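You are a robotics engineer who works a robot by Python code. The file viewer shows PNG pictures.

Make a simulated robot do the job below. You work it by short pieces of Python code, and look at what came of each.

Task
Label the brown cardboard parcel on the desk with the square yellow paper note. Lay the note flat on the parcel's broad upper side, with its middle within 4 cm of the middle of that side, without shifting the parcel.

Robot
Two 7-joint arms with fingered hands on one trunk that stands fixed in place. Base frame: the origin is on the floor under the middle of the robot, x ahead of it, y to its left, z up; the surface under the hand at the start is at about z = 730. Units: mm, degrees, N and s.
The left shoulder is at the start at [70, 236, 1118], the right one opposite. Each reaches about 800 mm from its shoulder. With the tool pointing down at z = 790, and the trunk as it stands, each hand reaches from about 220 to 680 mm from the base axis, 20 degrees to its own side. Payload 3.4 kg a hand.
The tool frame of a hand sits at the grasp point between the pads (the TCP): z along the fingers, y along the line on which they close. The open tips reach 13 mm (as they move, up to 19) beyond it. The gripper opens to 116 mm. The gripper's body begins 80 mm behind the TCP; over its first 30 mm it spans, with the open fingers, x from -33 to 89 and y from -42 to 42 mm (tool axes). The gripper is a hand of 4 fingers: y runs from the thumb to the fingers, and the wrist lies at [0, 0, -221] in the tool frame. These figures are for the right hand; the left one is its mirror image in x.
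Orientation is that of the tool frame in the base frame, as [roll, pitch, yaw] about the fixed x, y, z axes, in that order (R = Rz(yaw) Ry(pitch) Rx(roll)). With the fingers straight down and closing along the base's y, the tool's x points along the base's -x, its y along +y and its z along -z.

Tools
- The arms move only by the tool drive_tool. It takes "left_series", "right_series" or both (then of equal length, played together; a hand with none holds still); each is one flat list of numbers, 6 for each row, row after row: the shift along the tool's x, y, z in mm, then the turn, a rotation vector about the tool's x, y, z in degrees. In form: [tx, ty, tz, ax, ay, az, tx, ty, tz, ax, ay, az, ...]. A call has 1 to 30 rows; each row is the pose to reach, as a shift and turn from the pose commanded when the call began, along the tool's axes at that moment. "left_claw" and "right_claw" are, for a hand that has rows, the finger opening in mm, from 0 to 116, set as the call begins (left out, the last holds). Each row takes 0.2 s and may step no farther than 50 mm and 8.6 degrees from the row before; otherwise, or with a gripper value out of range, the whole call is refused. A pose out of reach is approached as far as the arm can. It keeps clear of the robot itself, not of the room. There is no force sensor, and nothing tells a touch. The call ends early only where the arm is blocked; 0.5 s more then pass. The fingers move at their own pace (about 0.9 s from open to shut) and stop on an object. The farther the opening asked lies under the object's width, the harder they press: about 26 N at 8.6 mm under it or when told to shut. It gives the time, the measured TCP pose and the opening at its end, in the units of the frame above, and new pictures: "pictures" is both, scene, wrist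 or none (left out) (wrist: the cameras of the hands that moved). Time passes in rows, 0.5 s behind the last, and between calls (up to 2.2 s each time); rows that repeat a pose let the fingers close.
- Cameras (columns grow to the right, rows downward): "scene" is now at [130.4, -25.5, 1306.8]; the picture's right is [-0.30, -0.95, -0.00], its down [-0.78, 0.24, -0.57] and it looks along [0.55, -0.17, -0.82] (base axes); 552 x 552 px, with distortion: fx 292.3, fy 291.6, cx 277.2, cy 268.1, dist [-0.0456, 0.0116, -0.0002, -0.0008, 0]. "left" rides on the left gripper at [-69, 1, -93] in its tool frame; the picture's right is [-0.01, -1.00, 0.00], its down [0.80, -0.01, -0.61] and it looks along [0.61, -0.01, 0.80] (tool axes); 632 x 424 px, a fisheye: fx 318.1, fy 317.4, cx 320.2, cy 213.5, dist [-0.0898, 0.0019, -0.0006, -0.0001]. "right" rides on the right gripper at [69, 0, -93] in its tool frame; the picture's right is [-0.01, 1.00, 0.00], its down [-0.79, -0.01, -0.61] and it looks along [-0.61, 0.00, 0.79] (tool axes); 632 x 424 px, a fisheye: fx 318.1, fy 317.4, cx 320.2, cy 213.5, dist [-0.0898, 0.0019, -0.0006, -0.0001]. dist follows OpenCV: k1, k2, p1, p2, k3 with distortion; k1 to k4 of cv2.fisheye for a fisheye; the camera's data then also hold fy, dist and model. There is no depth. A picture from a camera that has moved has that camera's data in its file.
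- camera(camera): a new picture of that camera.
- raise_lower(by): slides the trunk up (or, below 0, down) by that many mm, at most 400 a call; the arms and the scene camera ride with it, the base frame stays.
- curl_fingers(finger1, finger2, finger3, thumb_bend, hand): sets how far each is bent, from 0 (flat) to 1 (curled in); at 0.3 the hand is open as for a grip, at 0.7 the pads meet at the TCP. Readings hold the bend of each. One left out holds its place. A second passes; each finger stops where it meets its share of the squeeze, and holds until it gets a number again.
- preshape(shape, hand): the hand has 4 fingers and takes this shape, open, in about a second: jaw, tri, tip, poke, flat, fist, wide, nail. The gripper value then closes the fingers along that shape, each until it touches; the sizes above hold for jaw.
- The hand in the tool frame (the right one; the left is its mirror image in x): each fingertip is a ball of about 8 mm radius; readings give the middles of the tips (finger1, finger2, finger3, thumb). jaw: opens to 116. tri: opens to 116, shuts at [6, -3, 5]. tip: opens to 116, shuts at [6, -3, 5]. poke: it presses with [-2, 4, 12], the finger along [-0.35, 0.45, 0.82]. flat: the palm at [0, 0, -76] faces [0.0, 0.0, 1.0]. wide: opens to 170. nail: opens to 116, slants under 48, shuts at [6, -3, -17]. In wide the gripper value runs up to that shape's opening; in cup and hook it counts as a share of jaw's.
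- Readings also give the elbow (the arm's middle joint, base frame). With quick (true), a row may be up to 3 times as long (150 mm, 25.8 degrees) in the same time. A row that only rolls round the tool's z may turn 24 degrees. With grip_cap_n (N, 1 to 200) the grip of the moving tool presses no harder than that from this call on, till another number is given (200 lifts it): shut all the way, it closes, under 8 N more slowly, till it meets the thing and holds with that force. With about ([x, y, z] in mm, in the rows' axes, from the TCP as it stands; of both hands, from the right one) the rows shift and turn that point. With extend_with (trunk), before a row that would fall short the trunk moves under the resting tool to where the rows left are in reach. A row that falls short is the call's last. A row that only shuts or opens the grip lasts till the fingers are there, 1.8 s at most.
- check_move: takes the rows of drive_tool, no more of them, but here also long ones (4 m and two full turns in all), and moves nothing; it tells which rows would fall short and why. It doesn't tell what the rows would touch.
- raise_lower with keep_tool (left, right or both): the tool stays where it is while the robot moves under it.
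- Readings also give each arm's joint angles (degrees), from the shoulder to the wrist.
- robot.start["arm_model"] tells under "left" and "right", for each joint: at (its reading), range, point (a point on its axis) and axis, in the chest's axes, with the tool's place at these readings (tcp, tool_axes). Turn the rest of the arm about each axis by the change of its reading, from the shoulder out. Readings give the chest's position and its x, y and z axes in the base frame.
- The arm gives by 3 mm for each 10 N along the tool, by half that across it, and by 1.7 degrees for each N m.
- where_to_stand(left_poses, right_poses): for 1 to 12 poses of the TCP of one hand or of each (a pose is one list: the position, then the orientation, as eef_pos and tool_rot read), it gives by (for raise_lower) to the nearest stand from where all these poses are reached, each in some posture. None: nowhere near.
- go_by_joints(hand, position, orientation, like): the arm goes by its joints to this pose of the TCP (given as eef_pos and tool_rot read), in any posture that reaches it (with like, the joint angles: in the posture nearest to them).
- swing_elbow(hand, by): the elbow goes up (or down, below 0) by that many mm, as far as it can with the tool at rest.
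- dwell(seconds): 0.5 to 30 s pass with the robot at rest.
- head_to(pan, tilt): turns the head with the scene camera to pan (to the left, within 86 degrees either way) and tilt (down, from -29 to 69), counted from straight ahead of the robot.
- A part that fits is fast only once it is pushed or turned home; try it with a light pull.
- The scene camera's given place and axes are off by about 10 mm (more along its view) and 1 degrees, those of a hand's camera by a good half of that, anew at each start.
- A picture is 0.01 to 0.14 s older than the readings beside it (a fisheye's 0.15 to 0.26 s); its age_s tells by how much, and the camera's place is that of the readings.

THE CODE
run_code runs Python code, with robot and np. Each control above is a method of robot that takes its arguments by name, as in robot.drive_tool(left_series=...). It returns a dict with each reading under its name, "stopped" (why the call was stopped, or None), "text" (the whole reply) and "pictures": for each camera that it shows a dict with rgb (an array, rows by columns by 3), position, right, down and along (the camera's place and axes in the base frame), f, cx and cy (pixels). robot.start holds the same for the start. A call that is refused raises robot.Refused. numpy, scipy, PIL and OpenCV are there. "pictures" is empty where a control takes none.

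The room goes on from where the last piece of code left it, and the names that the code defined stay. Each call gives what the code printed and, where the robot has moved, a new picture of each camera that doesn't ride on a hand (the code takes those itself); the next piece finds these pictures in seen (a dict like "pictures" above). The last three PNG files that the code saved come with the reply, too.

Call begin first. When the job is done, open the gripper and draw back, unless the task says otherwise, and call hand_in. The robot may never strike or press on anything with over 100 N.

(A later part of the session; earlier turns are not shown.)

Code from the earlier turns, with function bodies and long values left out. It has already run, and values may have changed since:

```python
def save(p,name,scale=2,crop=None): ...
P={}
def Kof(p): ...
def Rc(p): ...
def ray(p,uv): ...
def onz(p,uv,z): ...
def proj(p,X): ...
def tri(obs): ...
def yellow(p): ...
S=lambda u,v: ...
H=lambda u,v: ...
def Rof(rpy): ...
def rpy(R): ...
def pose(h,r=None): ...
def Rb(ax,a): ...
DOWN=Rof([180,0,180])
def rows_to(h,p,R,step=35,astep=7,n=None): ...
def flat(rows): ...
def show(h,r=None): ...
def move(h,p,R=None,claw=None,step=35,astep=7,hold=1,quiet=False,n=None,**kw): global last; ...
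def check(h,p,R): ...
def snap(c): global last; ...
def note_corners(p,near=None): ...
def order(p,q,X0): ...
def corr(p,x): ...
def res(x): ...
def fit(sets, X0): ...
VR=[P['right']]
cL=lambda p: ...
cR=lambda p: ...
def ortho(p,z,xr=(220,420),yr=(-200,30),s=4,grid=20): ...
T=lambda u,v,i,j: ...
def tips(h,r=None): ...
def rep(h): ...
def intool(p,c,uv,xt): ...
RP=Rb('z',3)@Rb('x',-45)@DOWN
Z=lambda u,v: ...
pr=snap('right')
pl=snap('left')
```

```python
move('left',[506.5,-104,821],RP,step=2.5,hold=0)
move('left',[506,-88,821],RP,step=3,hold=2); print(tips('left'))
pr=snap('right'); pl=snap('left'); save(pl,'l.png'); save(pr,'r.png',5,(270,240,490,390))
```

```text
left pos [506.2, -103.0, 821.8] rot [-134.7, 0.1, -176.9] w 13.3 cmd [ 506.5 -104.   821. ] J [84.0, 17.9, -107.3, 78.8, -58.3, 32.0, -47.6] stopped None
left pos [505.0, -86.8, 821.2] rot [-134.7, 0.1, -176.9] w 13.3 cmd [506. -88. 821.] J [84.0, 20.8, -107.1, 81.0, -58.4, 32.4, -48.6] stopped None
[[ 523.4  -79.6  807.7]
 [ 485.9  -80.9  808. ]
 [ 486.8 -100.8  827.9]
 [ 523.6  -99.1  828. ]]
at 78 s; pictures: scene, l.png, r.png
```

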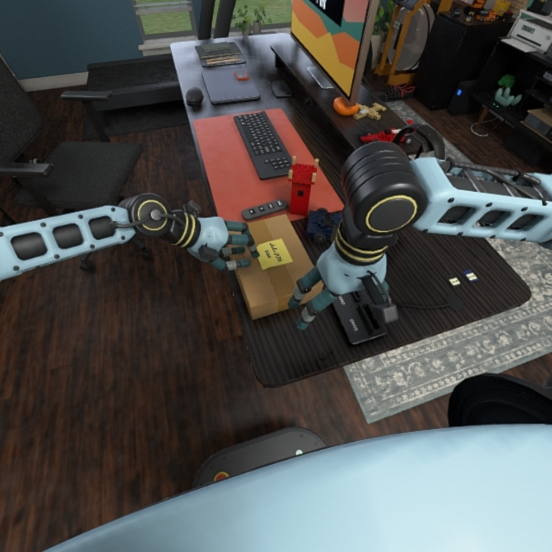

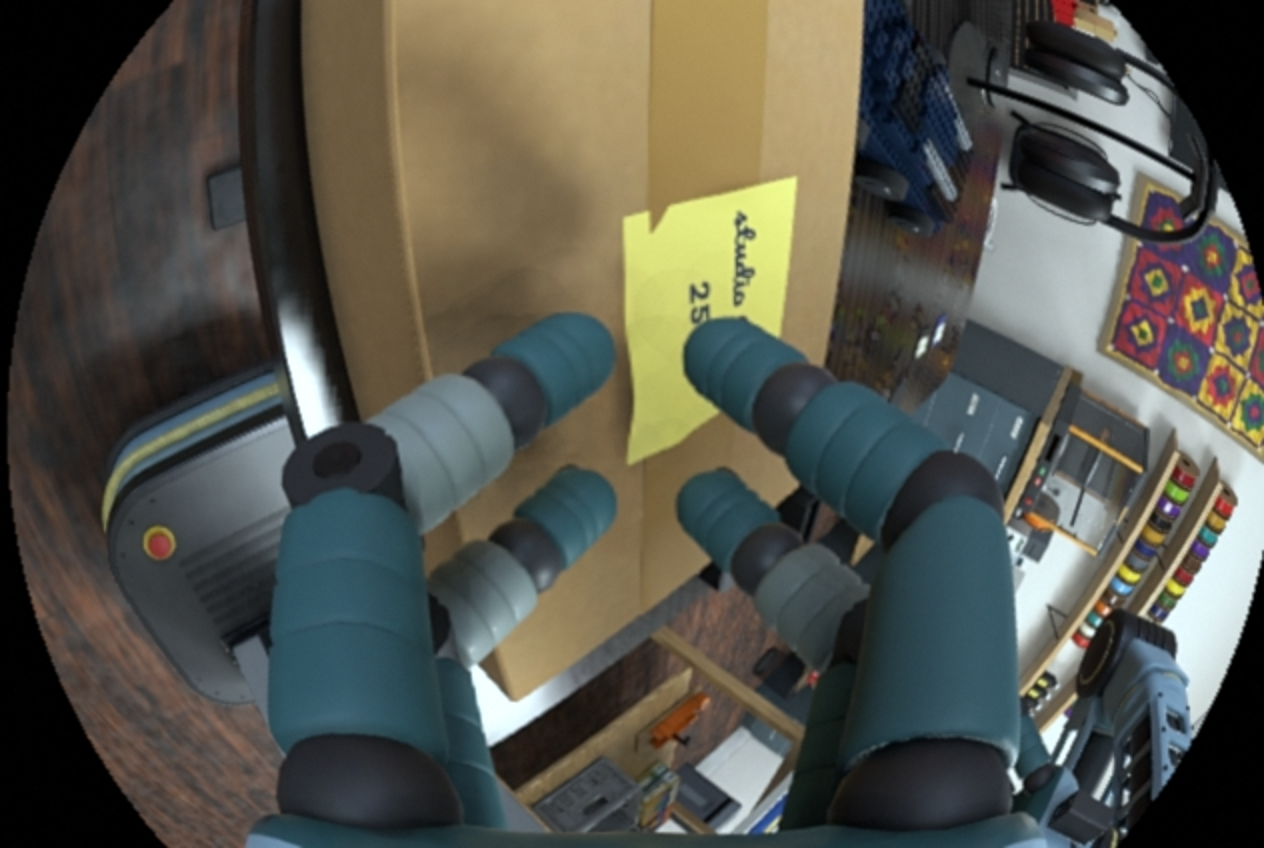

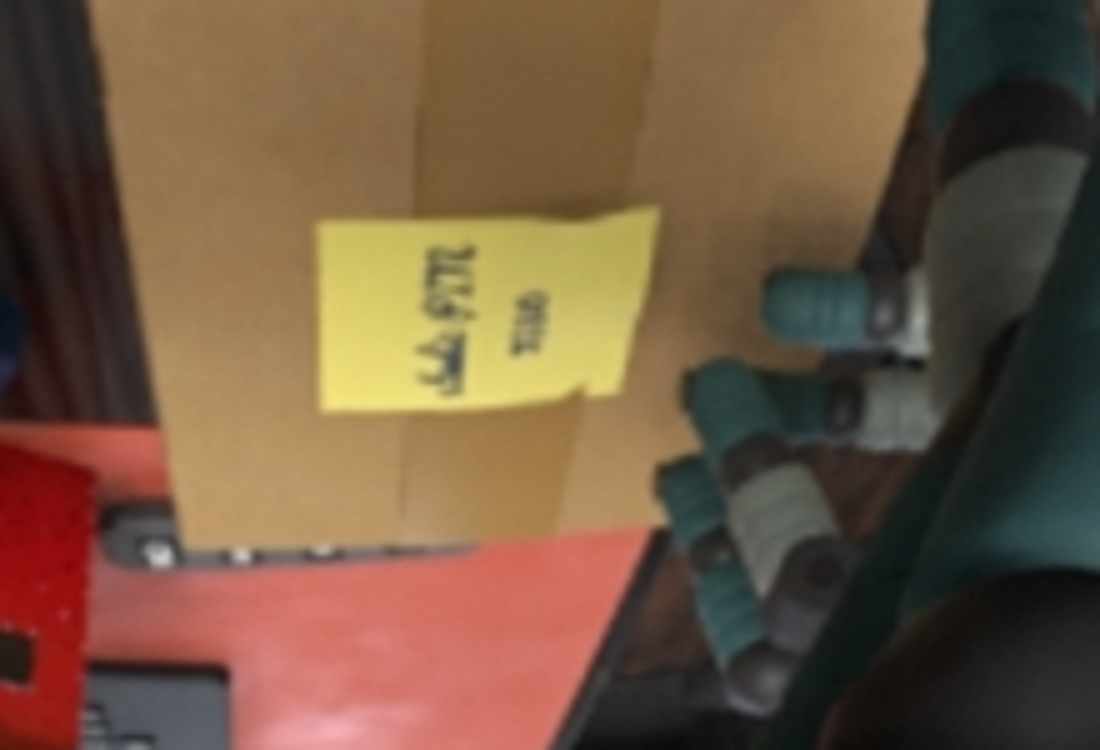

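```python
move('left',[506,-40,870],RP,step=15,hold=0)
move('left',[530,-100,880],Rb('z',3)@Rb('x',-10)@DOWN,claw=116,step=20,astep=5,hold=5)
pa=snap('left')
move('left',[506,60,860],Rb('z',3)@Rb('x',-60)@DOWN,step=25,astep=5,hold=0)
move('left',[515,30,803],Rb('z',3)@Rb('x',-88)@DOWN,step=15,astep=5,hold=3); print(tips('left'))
pb=snap('left'); pr=snap('right')
save(np.hstack([ortho(cL(pa),790.5,(380,640),(-240,-30),3),ortho(cR(pr),790.5,(380,640),(-240,-30),3)]),'o.png',1)
save(pb,'l.png')
c=proj(cL(pb),[507,-140,790])[0].astype(int); save(np.rot90(pb['rgb'][c[1]-90:c[1]+90,c[0]-40:c[0]+40]).copy(),'l2.png',8)
```

```text
left pos [505.8, -37.7, 870.0] rot [-134.8, 0.1, -176.8] w 13.3 cmd [506. -40. 870.] J [91.1, 31.0, -107.2, 90.1, -55.1, 36.4, -49.1] stopped None
left pos [528.6, -98.0, 880.8] rot [-169.8, 0.0, -177.2] w 115.8 cmd [ 530. -100.  880.] J [101.7, -7.9, -115.3, 53.4, -58.3, 67.6, -33.5] stopped None
left pos [504.7, 61.3, 862.3] rot [-119.7, 0.0, -176.7] w 115.8 cmd [506.  60. 860.] J [72.2, 49.9, -92.3, 90.1, -38.6, 43.2, -81.6] stopped None
left pos [513.1, 30.7, 803.1] rot [-91.6, -0.1, -176.8] w 115.8 cmd [515.  30. 803.] J [45.2, 31.8, -72.8, 59.1, -16.1, 61.2, -118.4] stopped None
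[[532.2  28.5 736.7]
 [494.2  26.5 737.7]
 [495.   23.3 868.8]
 [531.5  25.7 868.7]]
at 87 s; pictures: scene, o.png, l.png, l2.png
```

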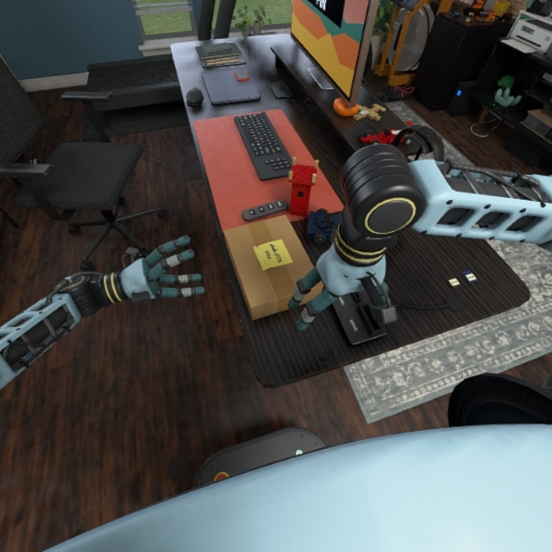

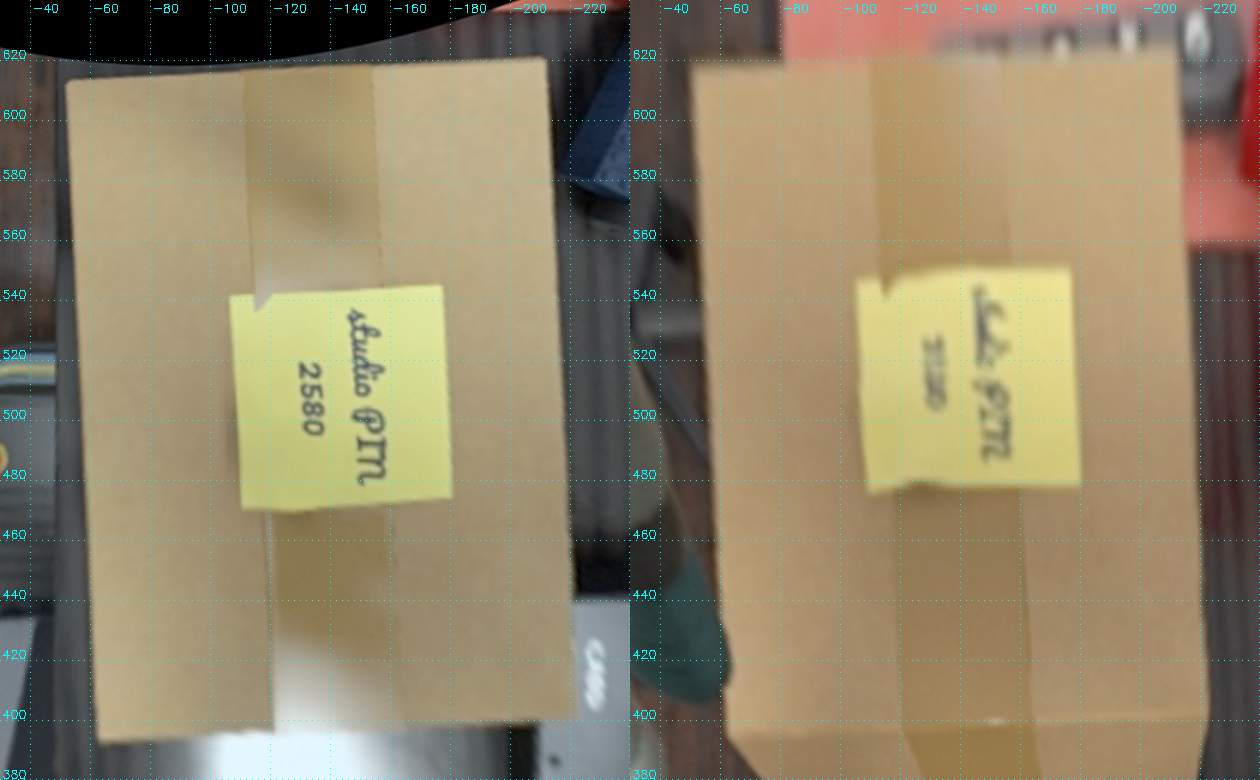

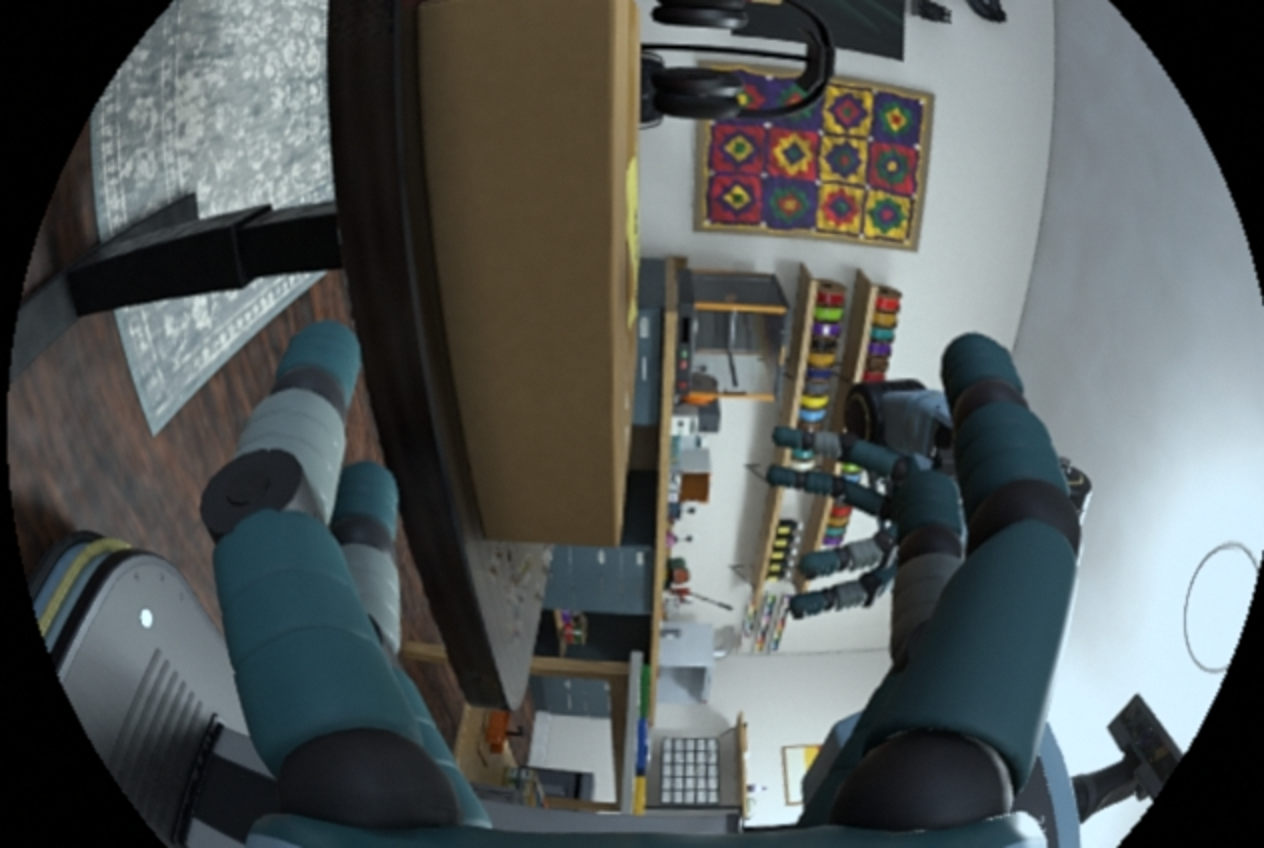

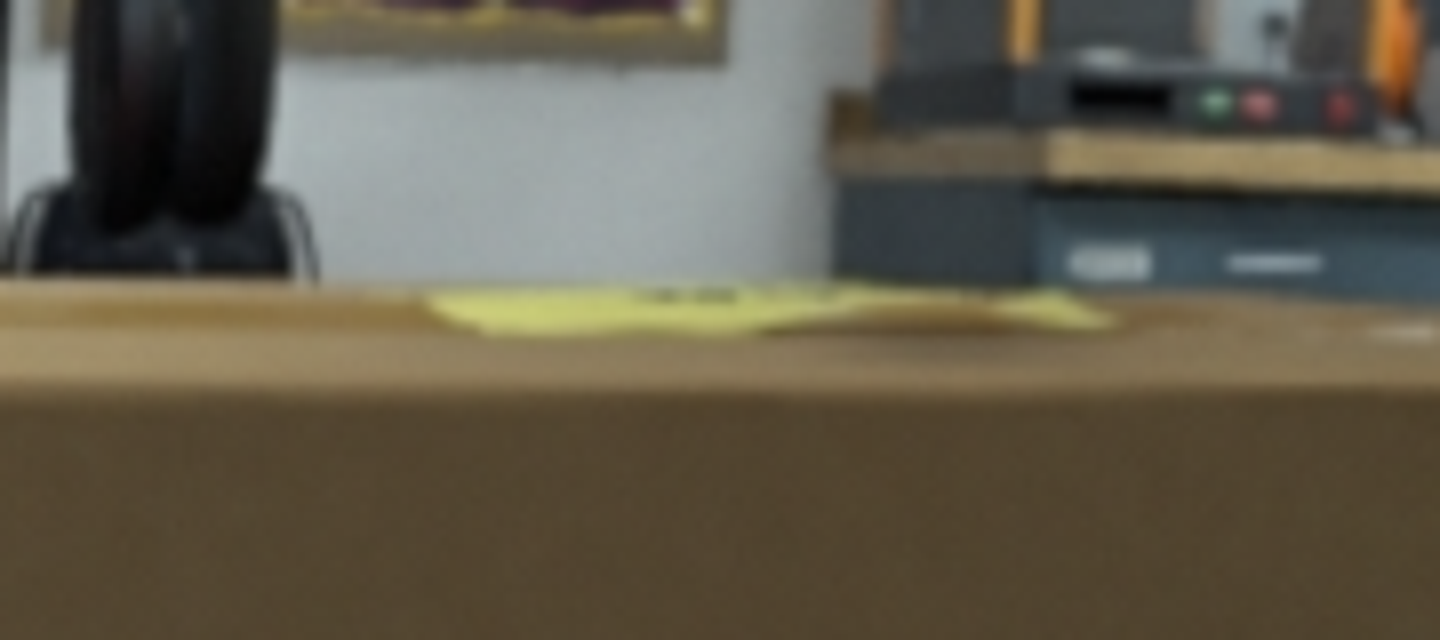

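```python
R3=Rb('z',3)@DOWN
print(check('right',[507,-124,802],R3))
move('right',[507,-124,860],R3,claw=4,step=25,hold=3)
move('right',[507,-124,812],R3,step=12,hold=3); print(tips('right'))
pb=snap('left'); pr=snap('right'); save(pr,'r.png')
def side(pb,name): 
    c=proj(cL(pb),[507,-140,790])[0].astype(int); save(np.rot90(pb['rgb'][c[1]-90:c[1]+90,c[0]-40:c[0]+40]).copy(),name,8)
side(pb,'l2.png')
```

```text
every row is in reach
right fingertips at the last pose, as now bent (base frame): [[485.0, -58.0, 799.0], [523.0, -56.0, 800.0], [530.0, -187.0, 799.0], [493.0, -189.0, 799.0]]
right pos [507.5, -121.8, 861.7] rot [-179.8, 0.0, -177.0] w 35.1 cmd [ 507. -124.  860.] J [72.2, 31.0, -72.9, 89.5, 74.4, -97.3, -37.7] stopped None
right pos [506.6, -121.9, 814.5] rot [-179.8, 0.0, -177.0] w 3.8 cmd [ 507. -124.  812.] J [69.2, 30.9, -76.6, 87.8, 71.9, -91.6, -38.4] stopped None
[[ 486.6 -113.4  809.6]
 [ 525.1 -110.6  809.8]
 [ 526.2 -131.8  809.8]
 [ 489.7 -132.7  810.2]]
at 92 s; pictures: scene, r.png, l2.png
```

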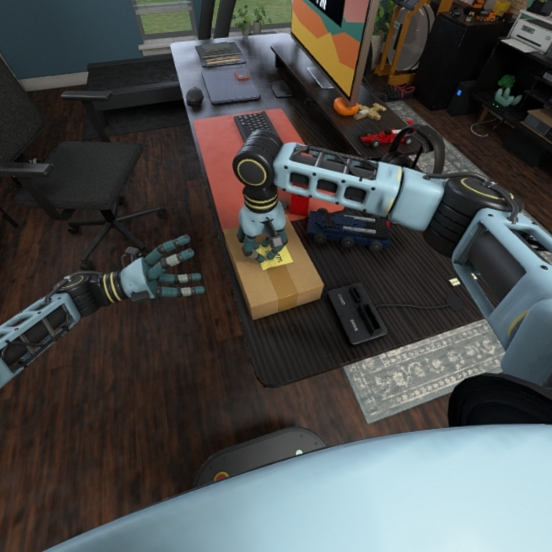

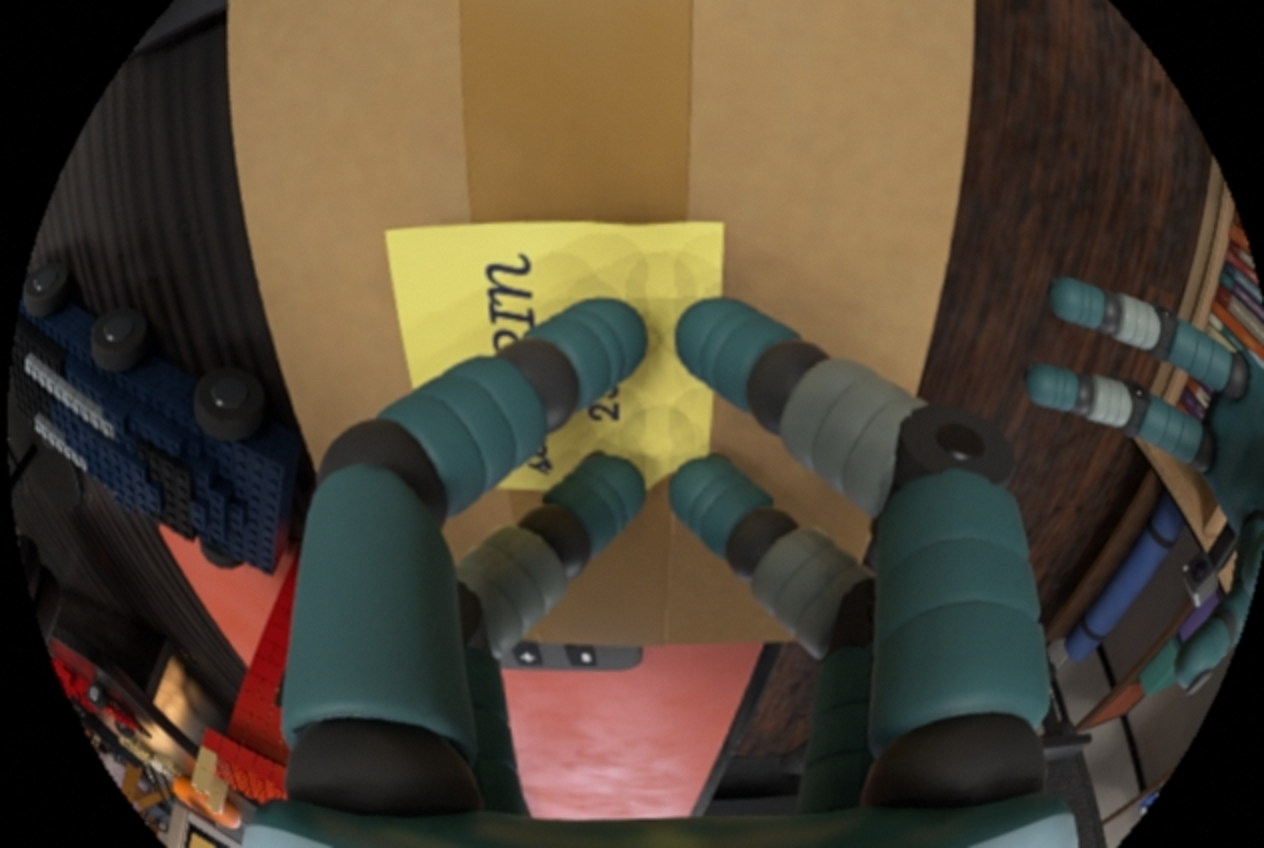

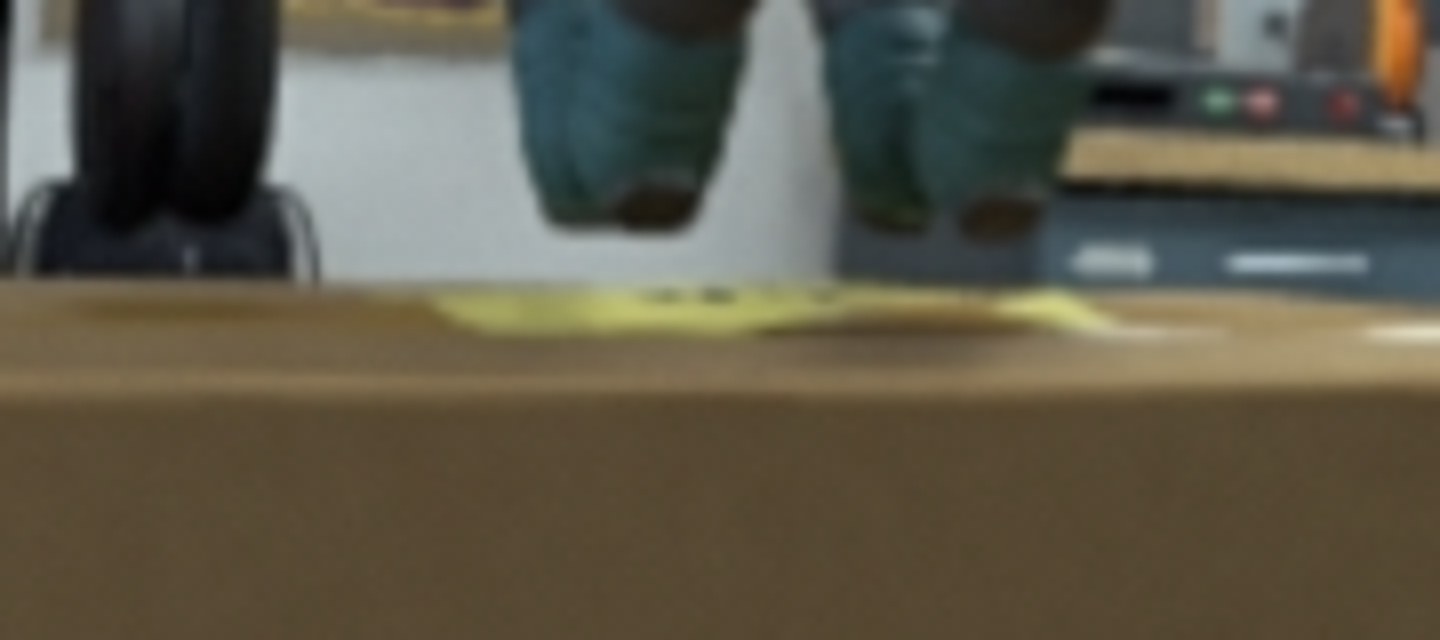

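```python
move('right',[510,-126,808],R3,step=3,hold=1,quiet=True); rep('right')
move('right',[510,-126,803],R3,step=2,hold=1,quiet=True); rep('right')
move('right',[510,-126,800.5],R3,step=2,hold=6,quiet=True); rep('right')
pb=snap('left'); side(pb,'l1.png')
move('right',[510,-126,812],R3,step=2.5,hold=0,quiet=True)
move('right',[510,-126,840],R3,step=10,hold=2,quiet=True); rep('right')
pb=snap('left'); side(pb,'l2.png'); pr=snap('right'); save(pr,'r.png')
```

```text
[ 510. -126.  808.] [510.0, -123.6, 809.1] [-179.8, 0.0, -177.0] 3.8 [804.2 804.4 804.4 804.8] [[19.5, 9.6, 4.9], [-19.1, 10.3, 4.7], [-19.1, -10.9, 4.7], [17.4, -9.9, 4.3]]
[ 510. -126.  803.] [510.0, -123.1, 804.5] [-179.8, 0.0, -177.0] 3.8 [799.6 799.8 799.8 800.2] [[19.5, 9.6, 4.9], [-19.1, 10.3, 4.7], [-19.1, -10.9, 4.7], [17.4, -9.9, 4.3]]
[ 510.  -126.   800.5] [509.9, -124.5, 803.5] [-179.8, 0.1, -177.0] 3.1 [798.5 798.8 798.9 798.3] [[19.5, 9.6, 4.9], [-19.1, 10.3, 4.7], [-19.1, -10.9, 4.7], [18.9, -9.9, 5.2]]
[ 510. -126.  840.] [509.2, -124.1, 841.5] [-179.9, 0.1, -177.0] 3.0 [836.5 836.8 836.9 836.2] [[19.5, 9.6, 4.9], [-19.1, 10.3, 4.7], [-19.1, -10.9, 4.7], [17.9, -10.1, 5.3]]
at 98 s; pictures: scene, l1.png, l2.png, r.png
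```

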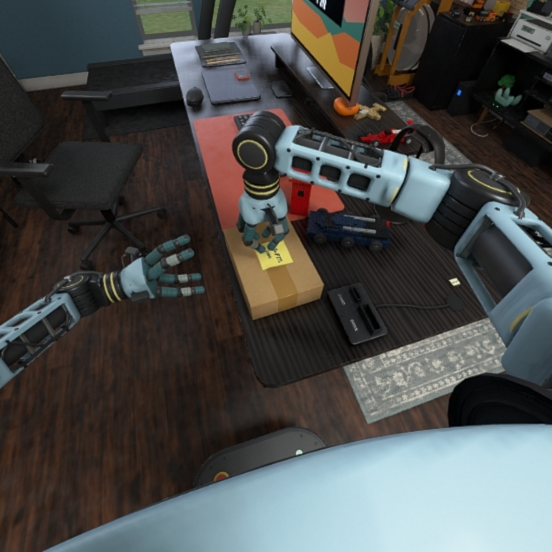

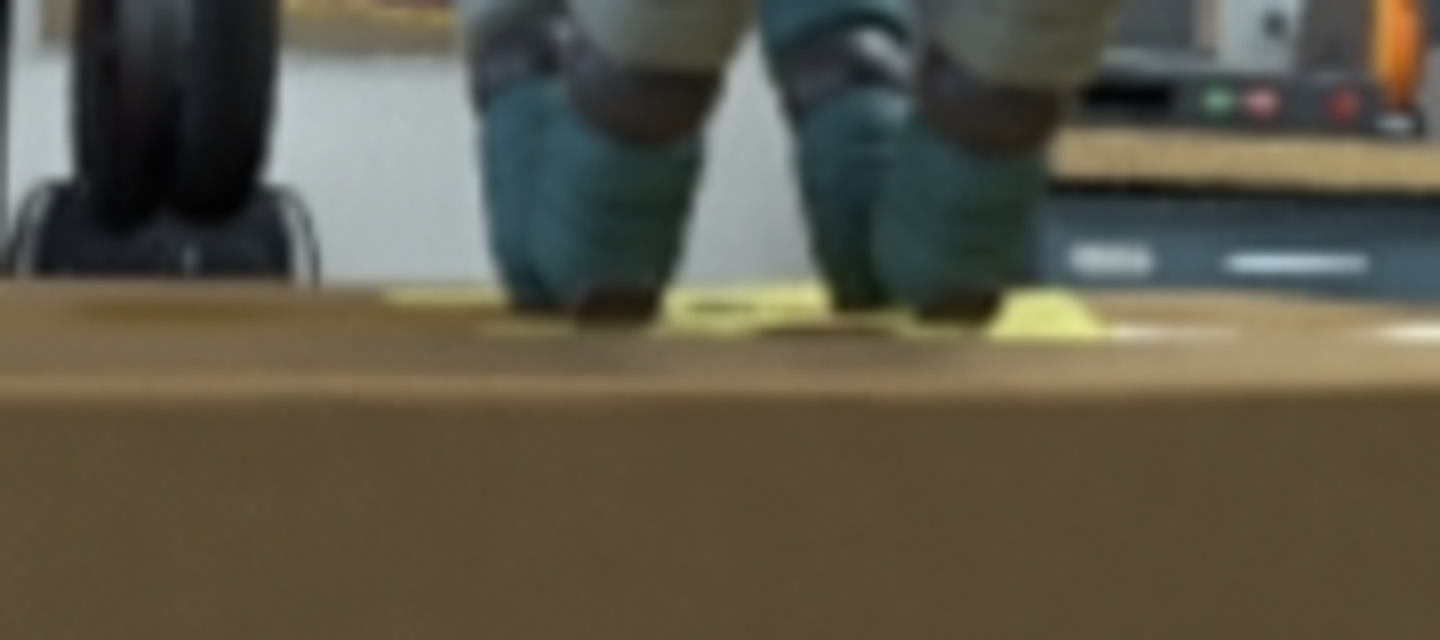

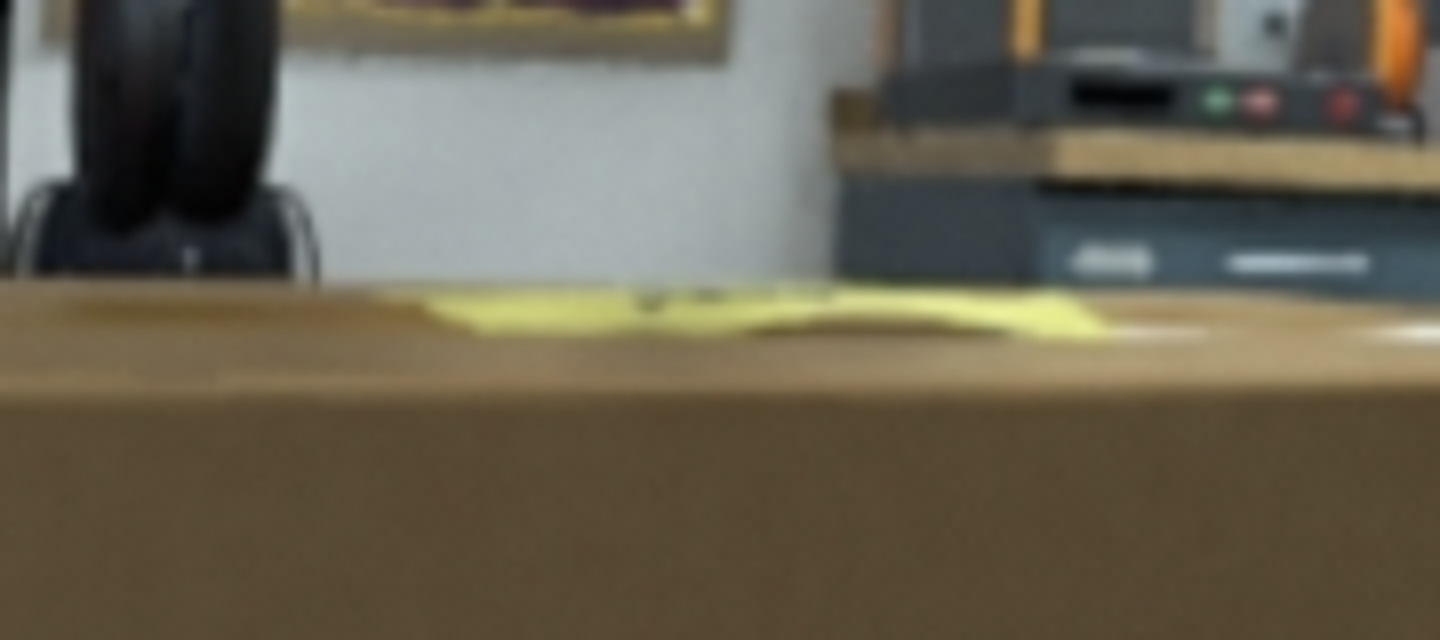

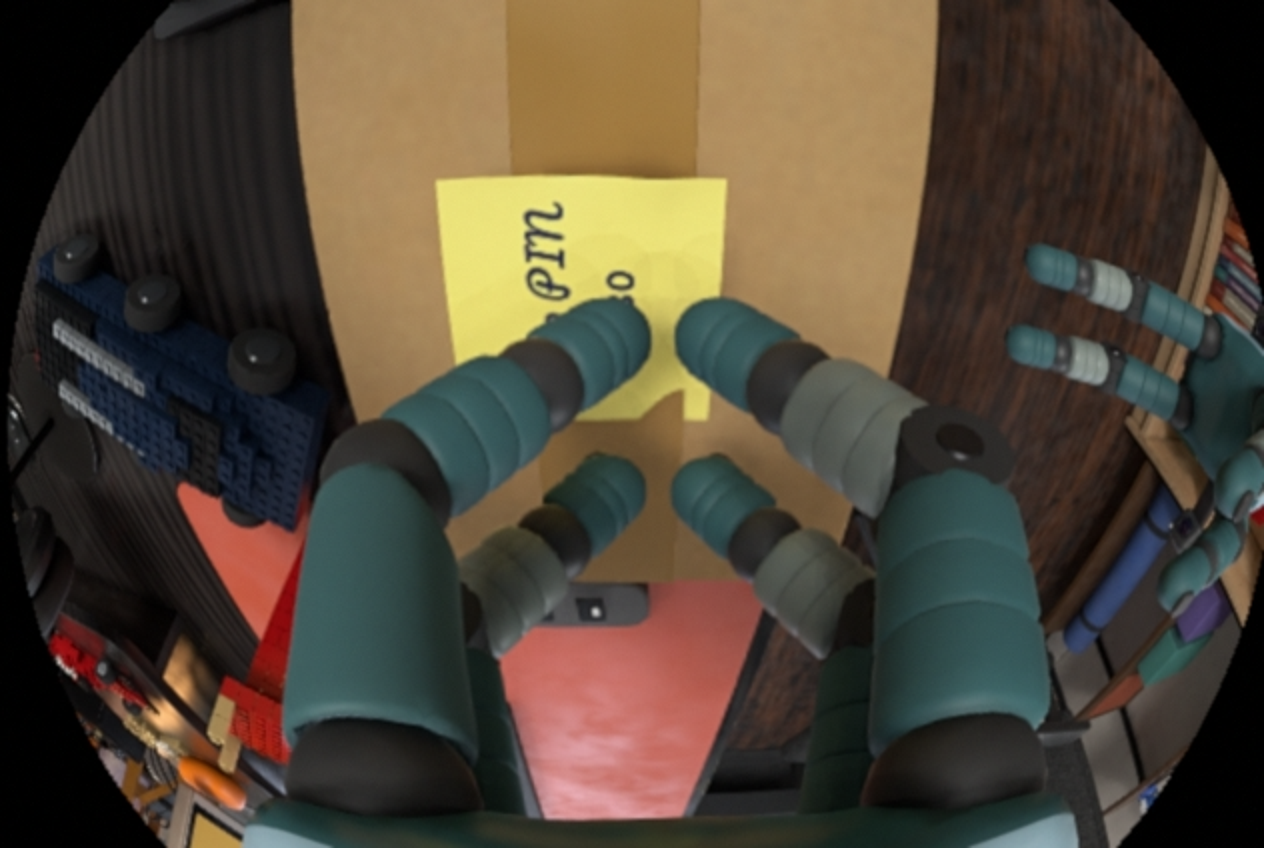

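```python
move('right',[470,-140,920],R3,step=20,claw=116,hold=5)
pt=snap('right')
move('right',[353,-269,1005],DOWN,step=30,hold=2)
move('left',[470,120,900],Rb('x',-50)@DOWN,step=25,astep=5,hold=2)
last=robot.dwell(seconds=3)
ps=snap('scene'); pr=snap('right')
save(np.hstack([P['scene']['rgb'][120:420,180:500],ps['rgb'][120:420,180:500]]),'cmp.png',2.6)
save(np.hstack([ortho(cR(VR[0]),790.5,(370,650),(-250,-30),3),ortho(cR(pr),790.5,(370,650),(-250,-30),3)]),'o.png',1)
q=note_corners(pr,[507,-143,791]); W=onz(cR(pr),q,791); print(W,W.mean(0))
```

```text
right pos [470.0, -140.1, 921.6] rot [-179.8, 0.0, -177.0] w 115.9 cmd [ 470. -140.  920.] J [77.0, 38.0, -69.9, 101.8, 81.9, -103.7, -32.0] stopped None
right pos [351.9, -266.4, 1007.0] rot [-179.8, 0.1, -179.9] w 115.9 cmd [ 353. -269. 1005.] J [83.0, 73.2, -59.4, 128.7, 103.6, -109.8, -32.8] stopped None
left pos [469.2, 122.2, 898.9] rot [-130.0, 0.0, -179.7] w 115.8 cmd [470. 120. 900.] J [82.5, 62.3, -94.0, 102.5, -49.4, 52.8, -68.8] stopped None
[[ 473.4 -179.1  791. ]
 [ 474.1 -108.5  791. ]
 [ 538.9 -106.5  791. ]
 [ 547.1 -177.5  791. ]] [ 508.4 -142.9  791. ]
at 108 s; pictures: scene, cmp.png, o.png
```

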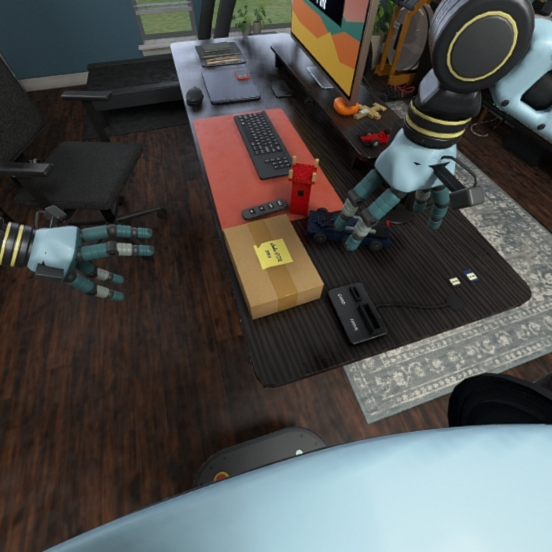

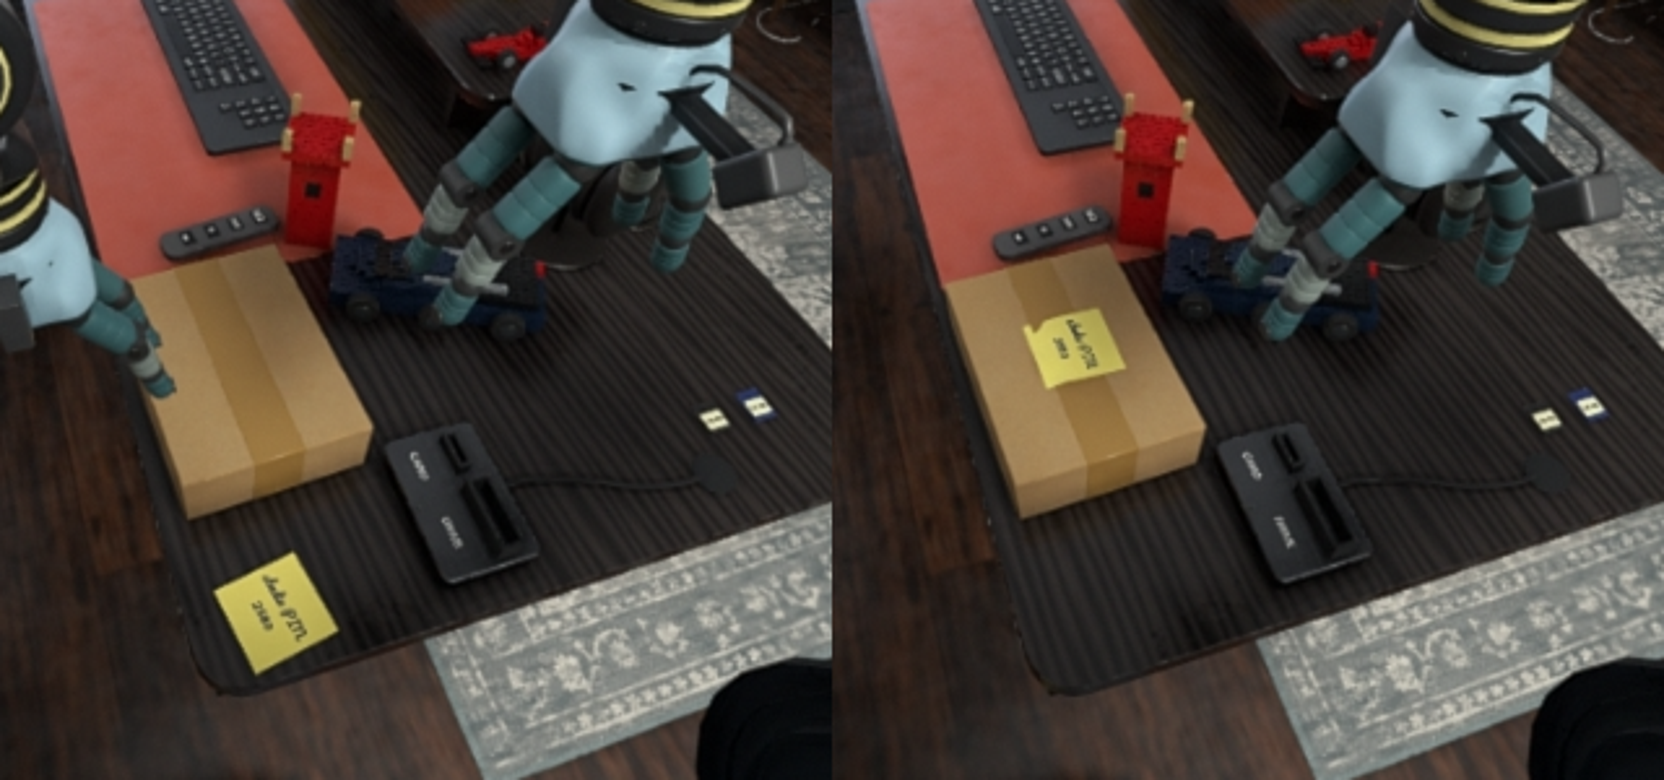

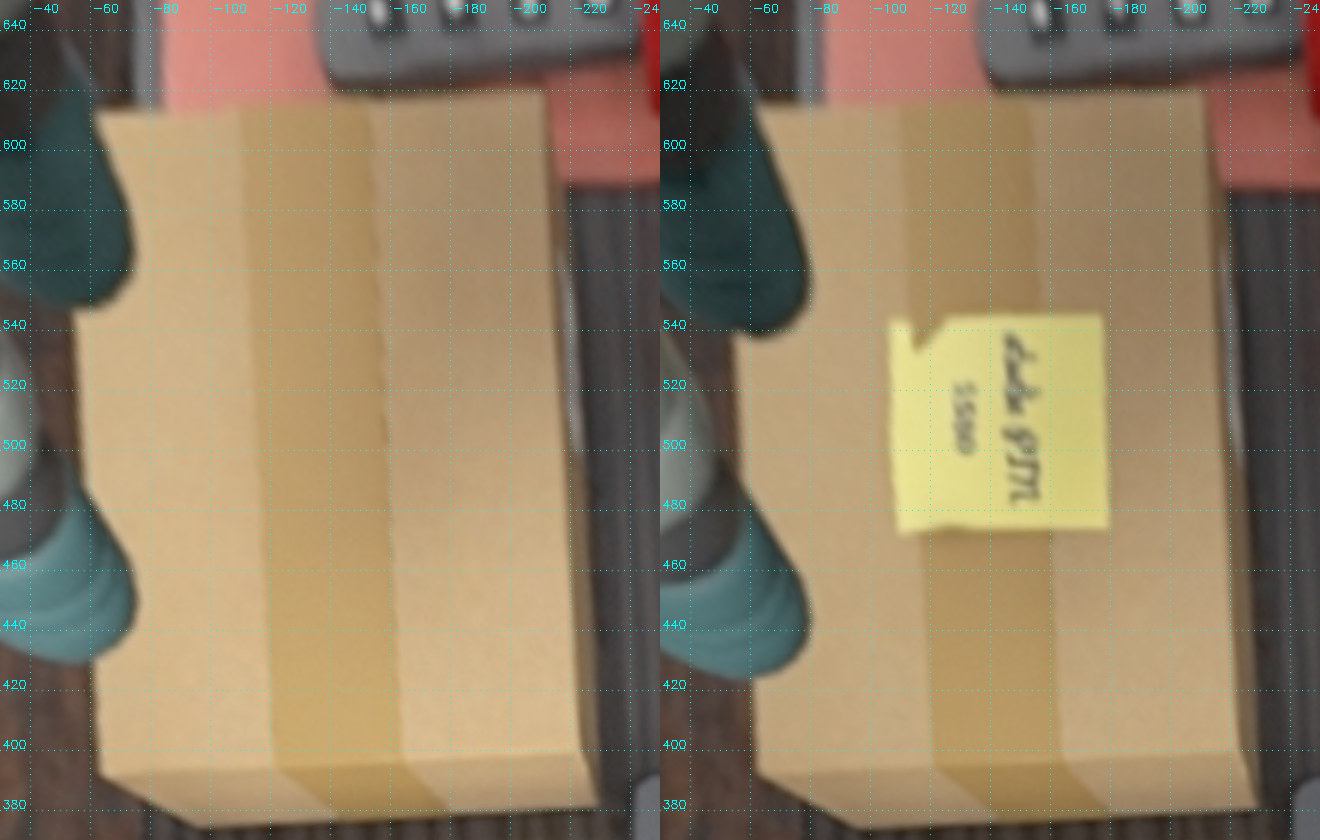

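Request:
hand_in()

```text
Handed in.
```

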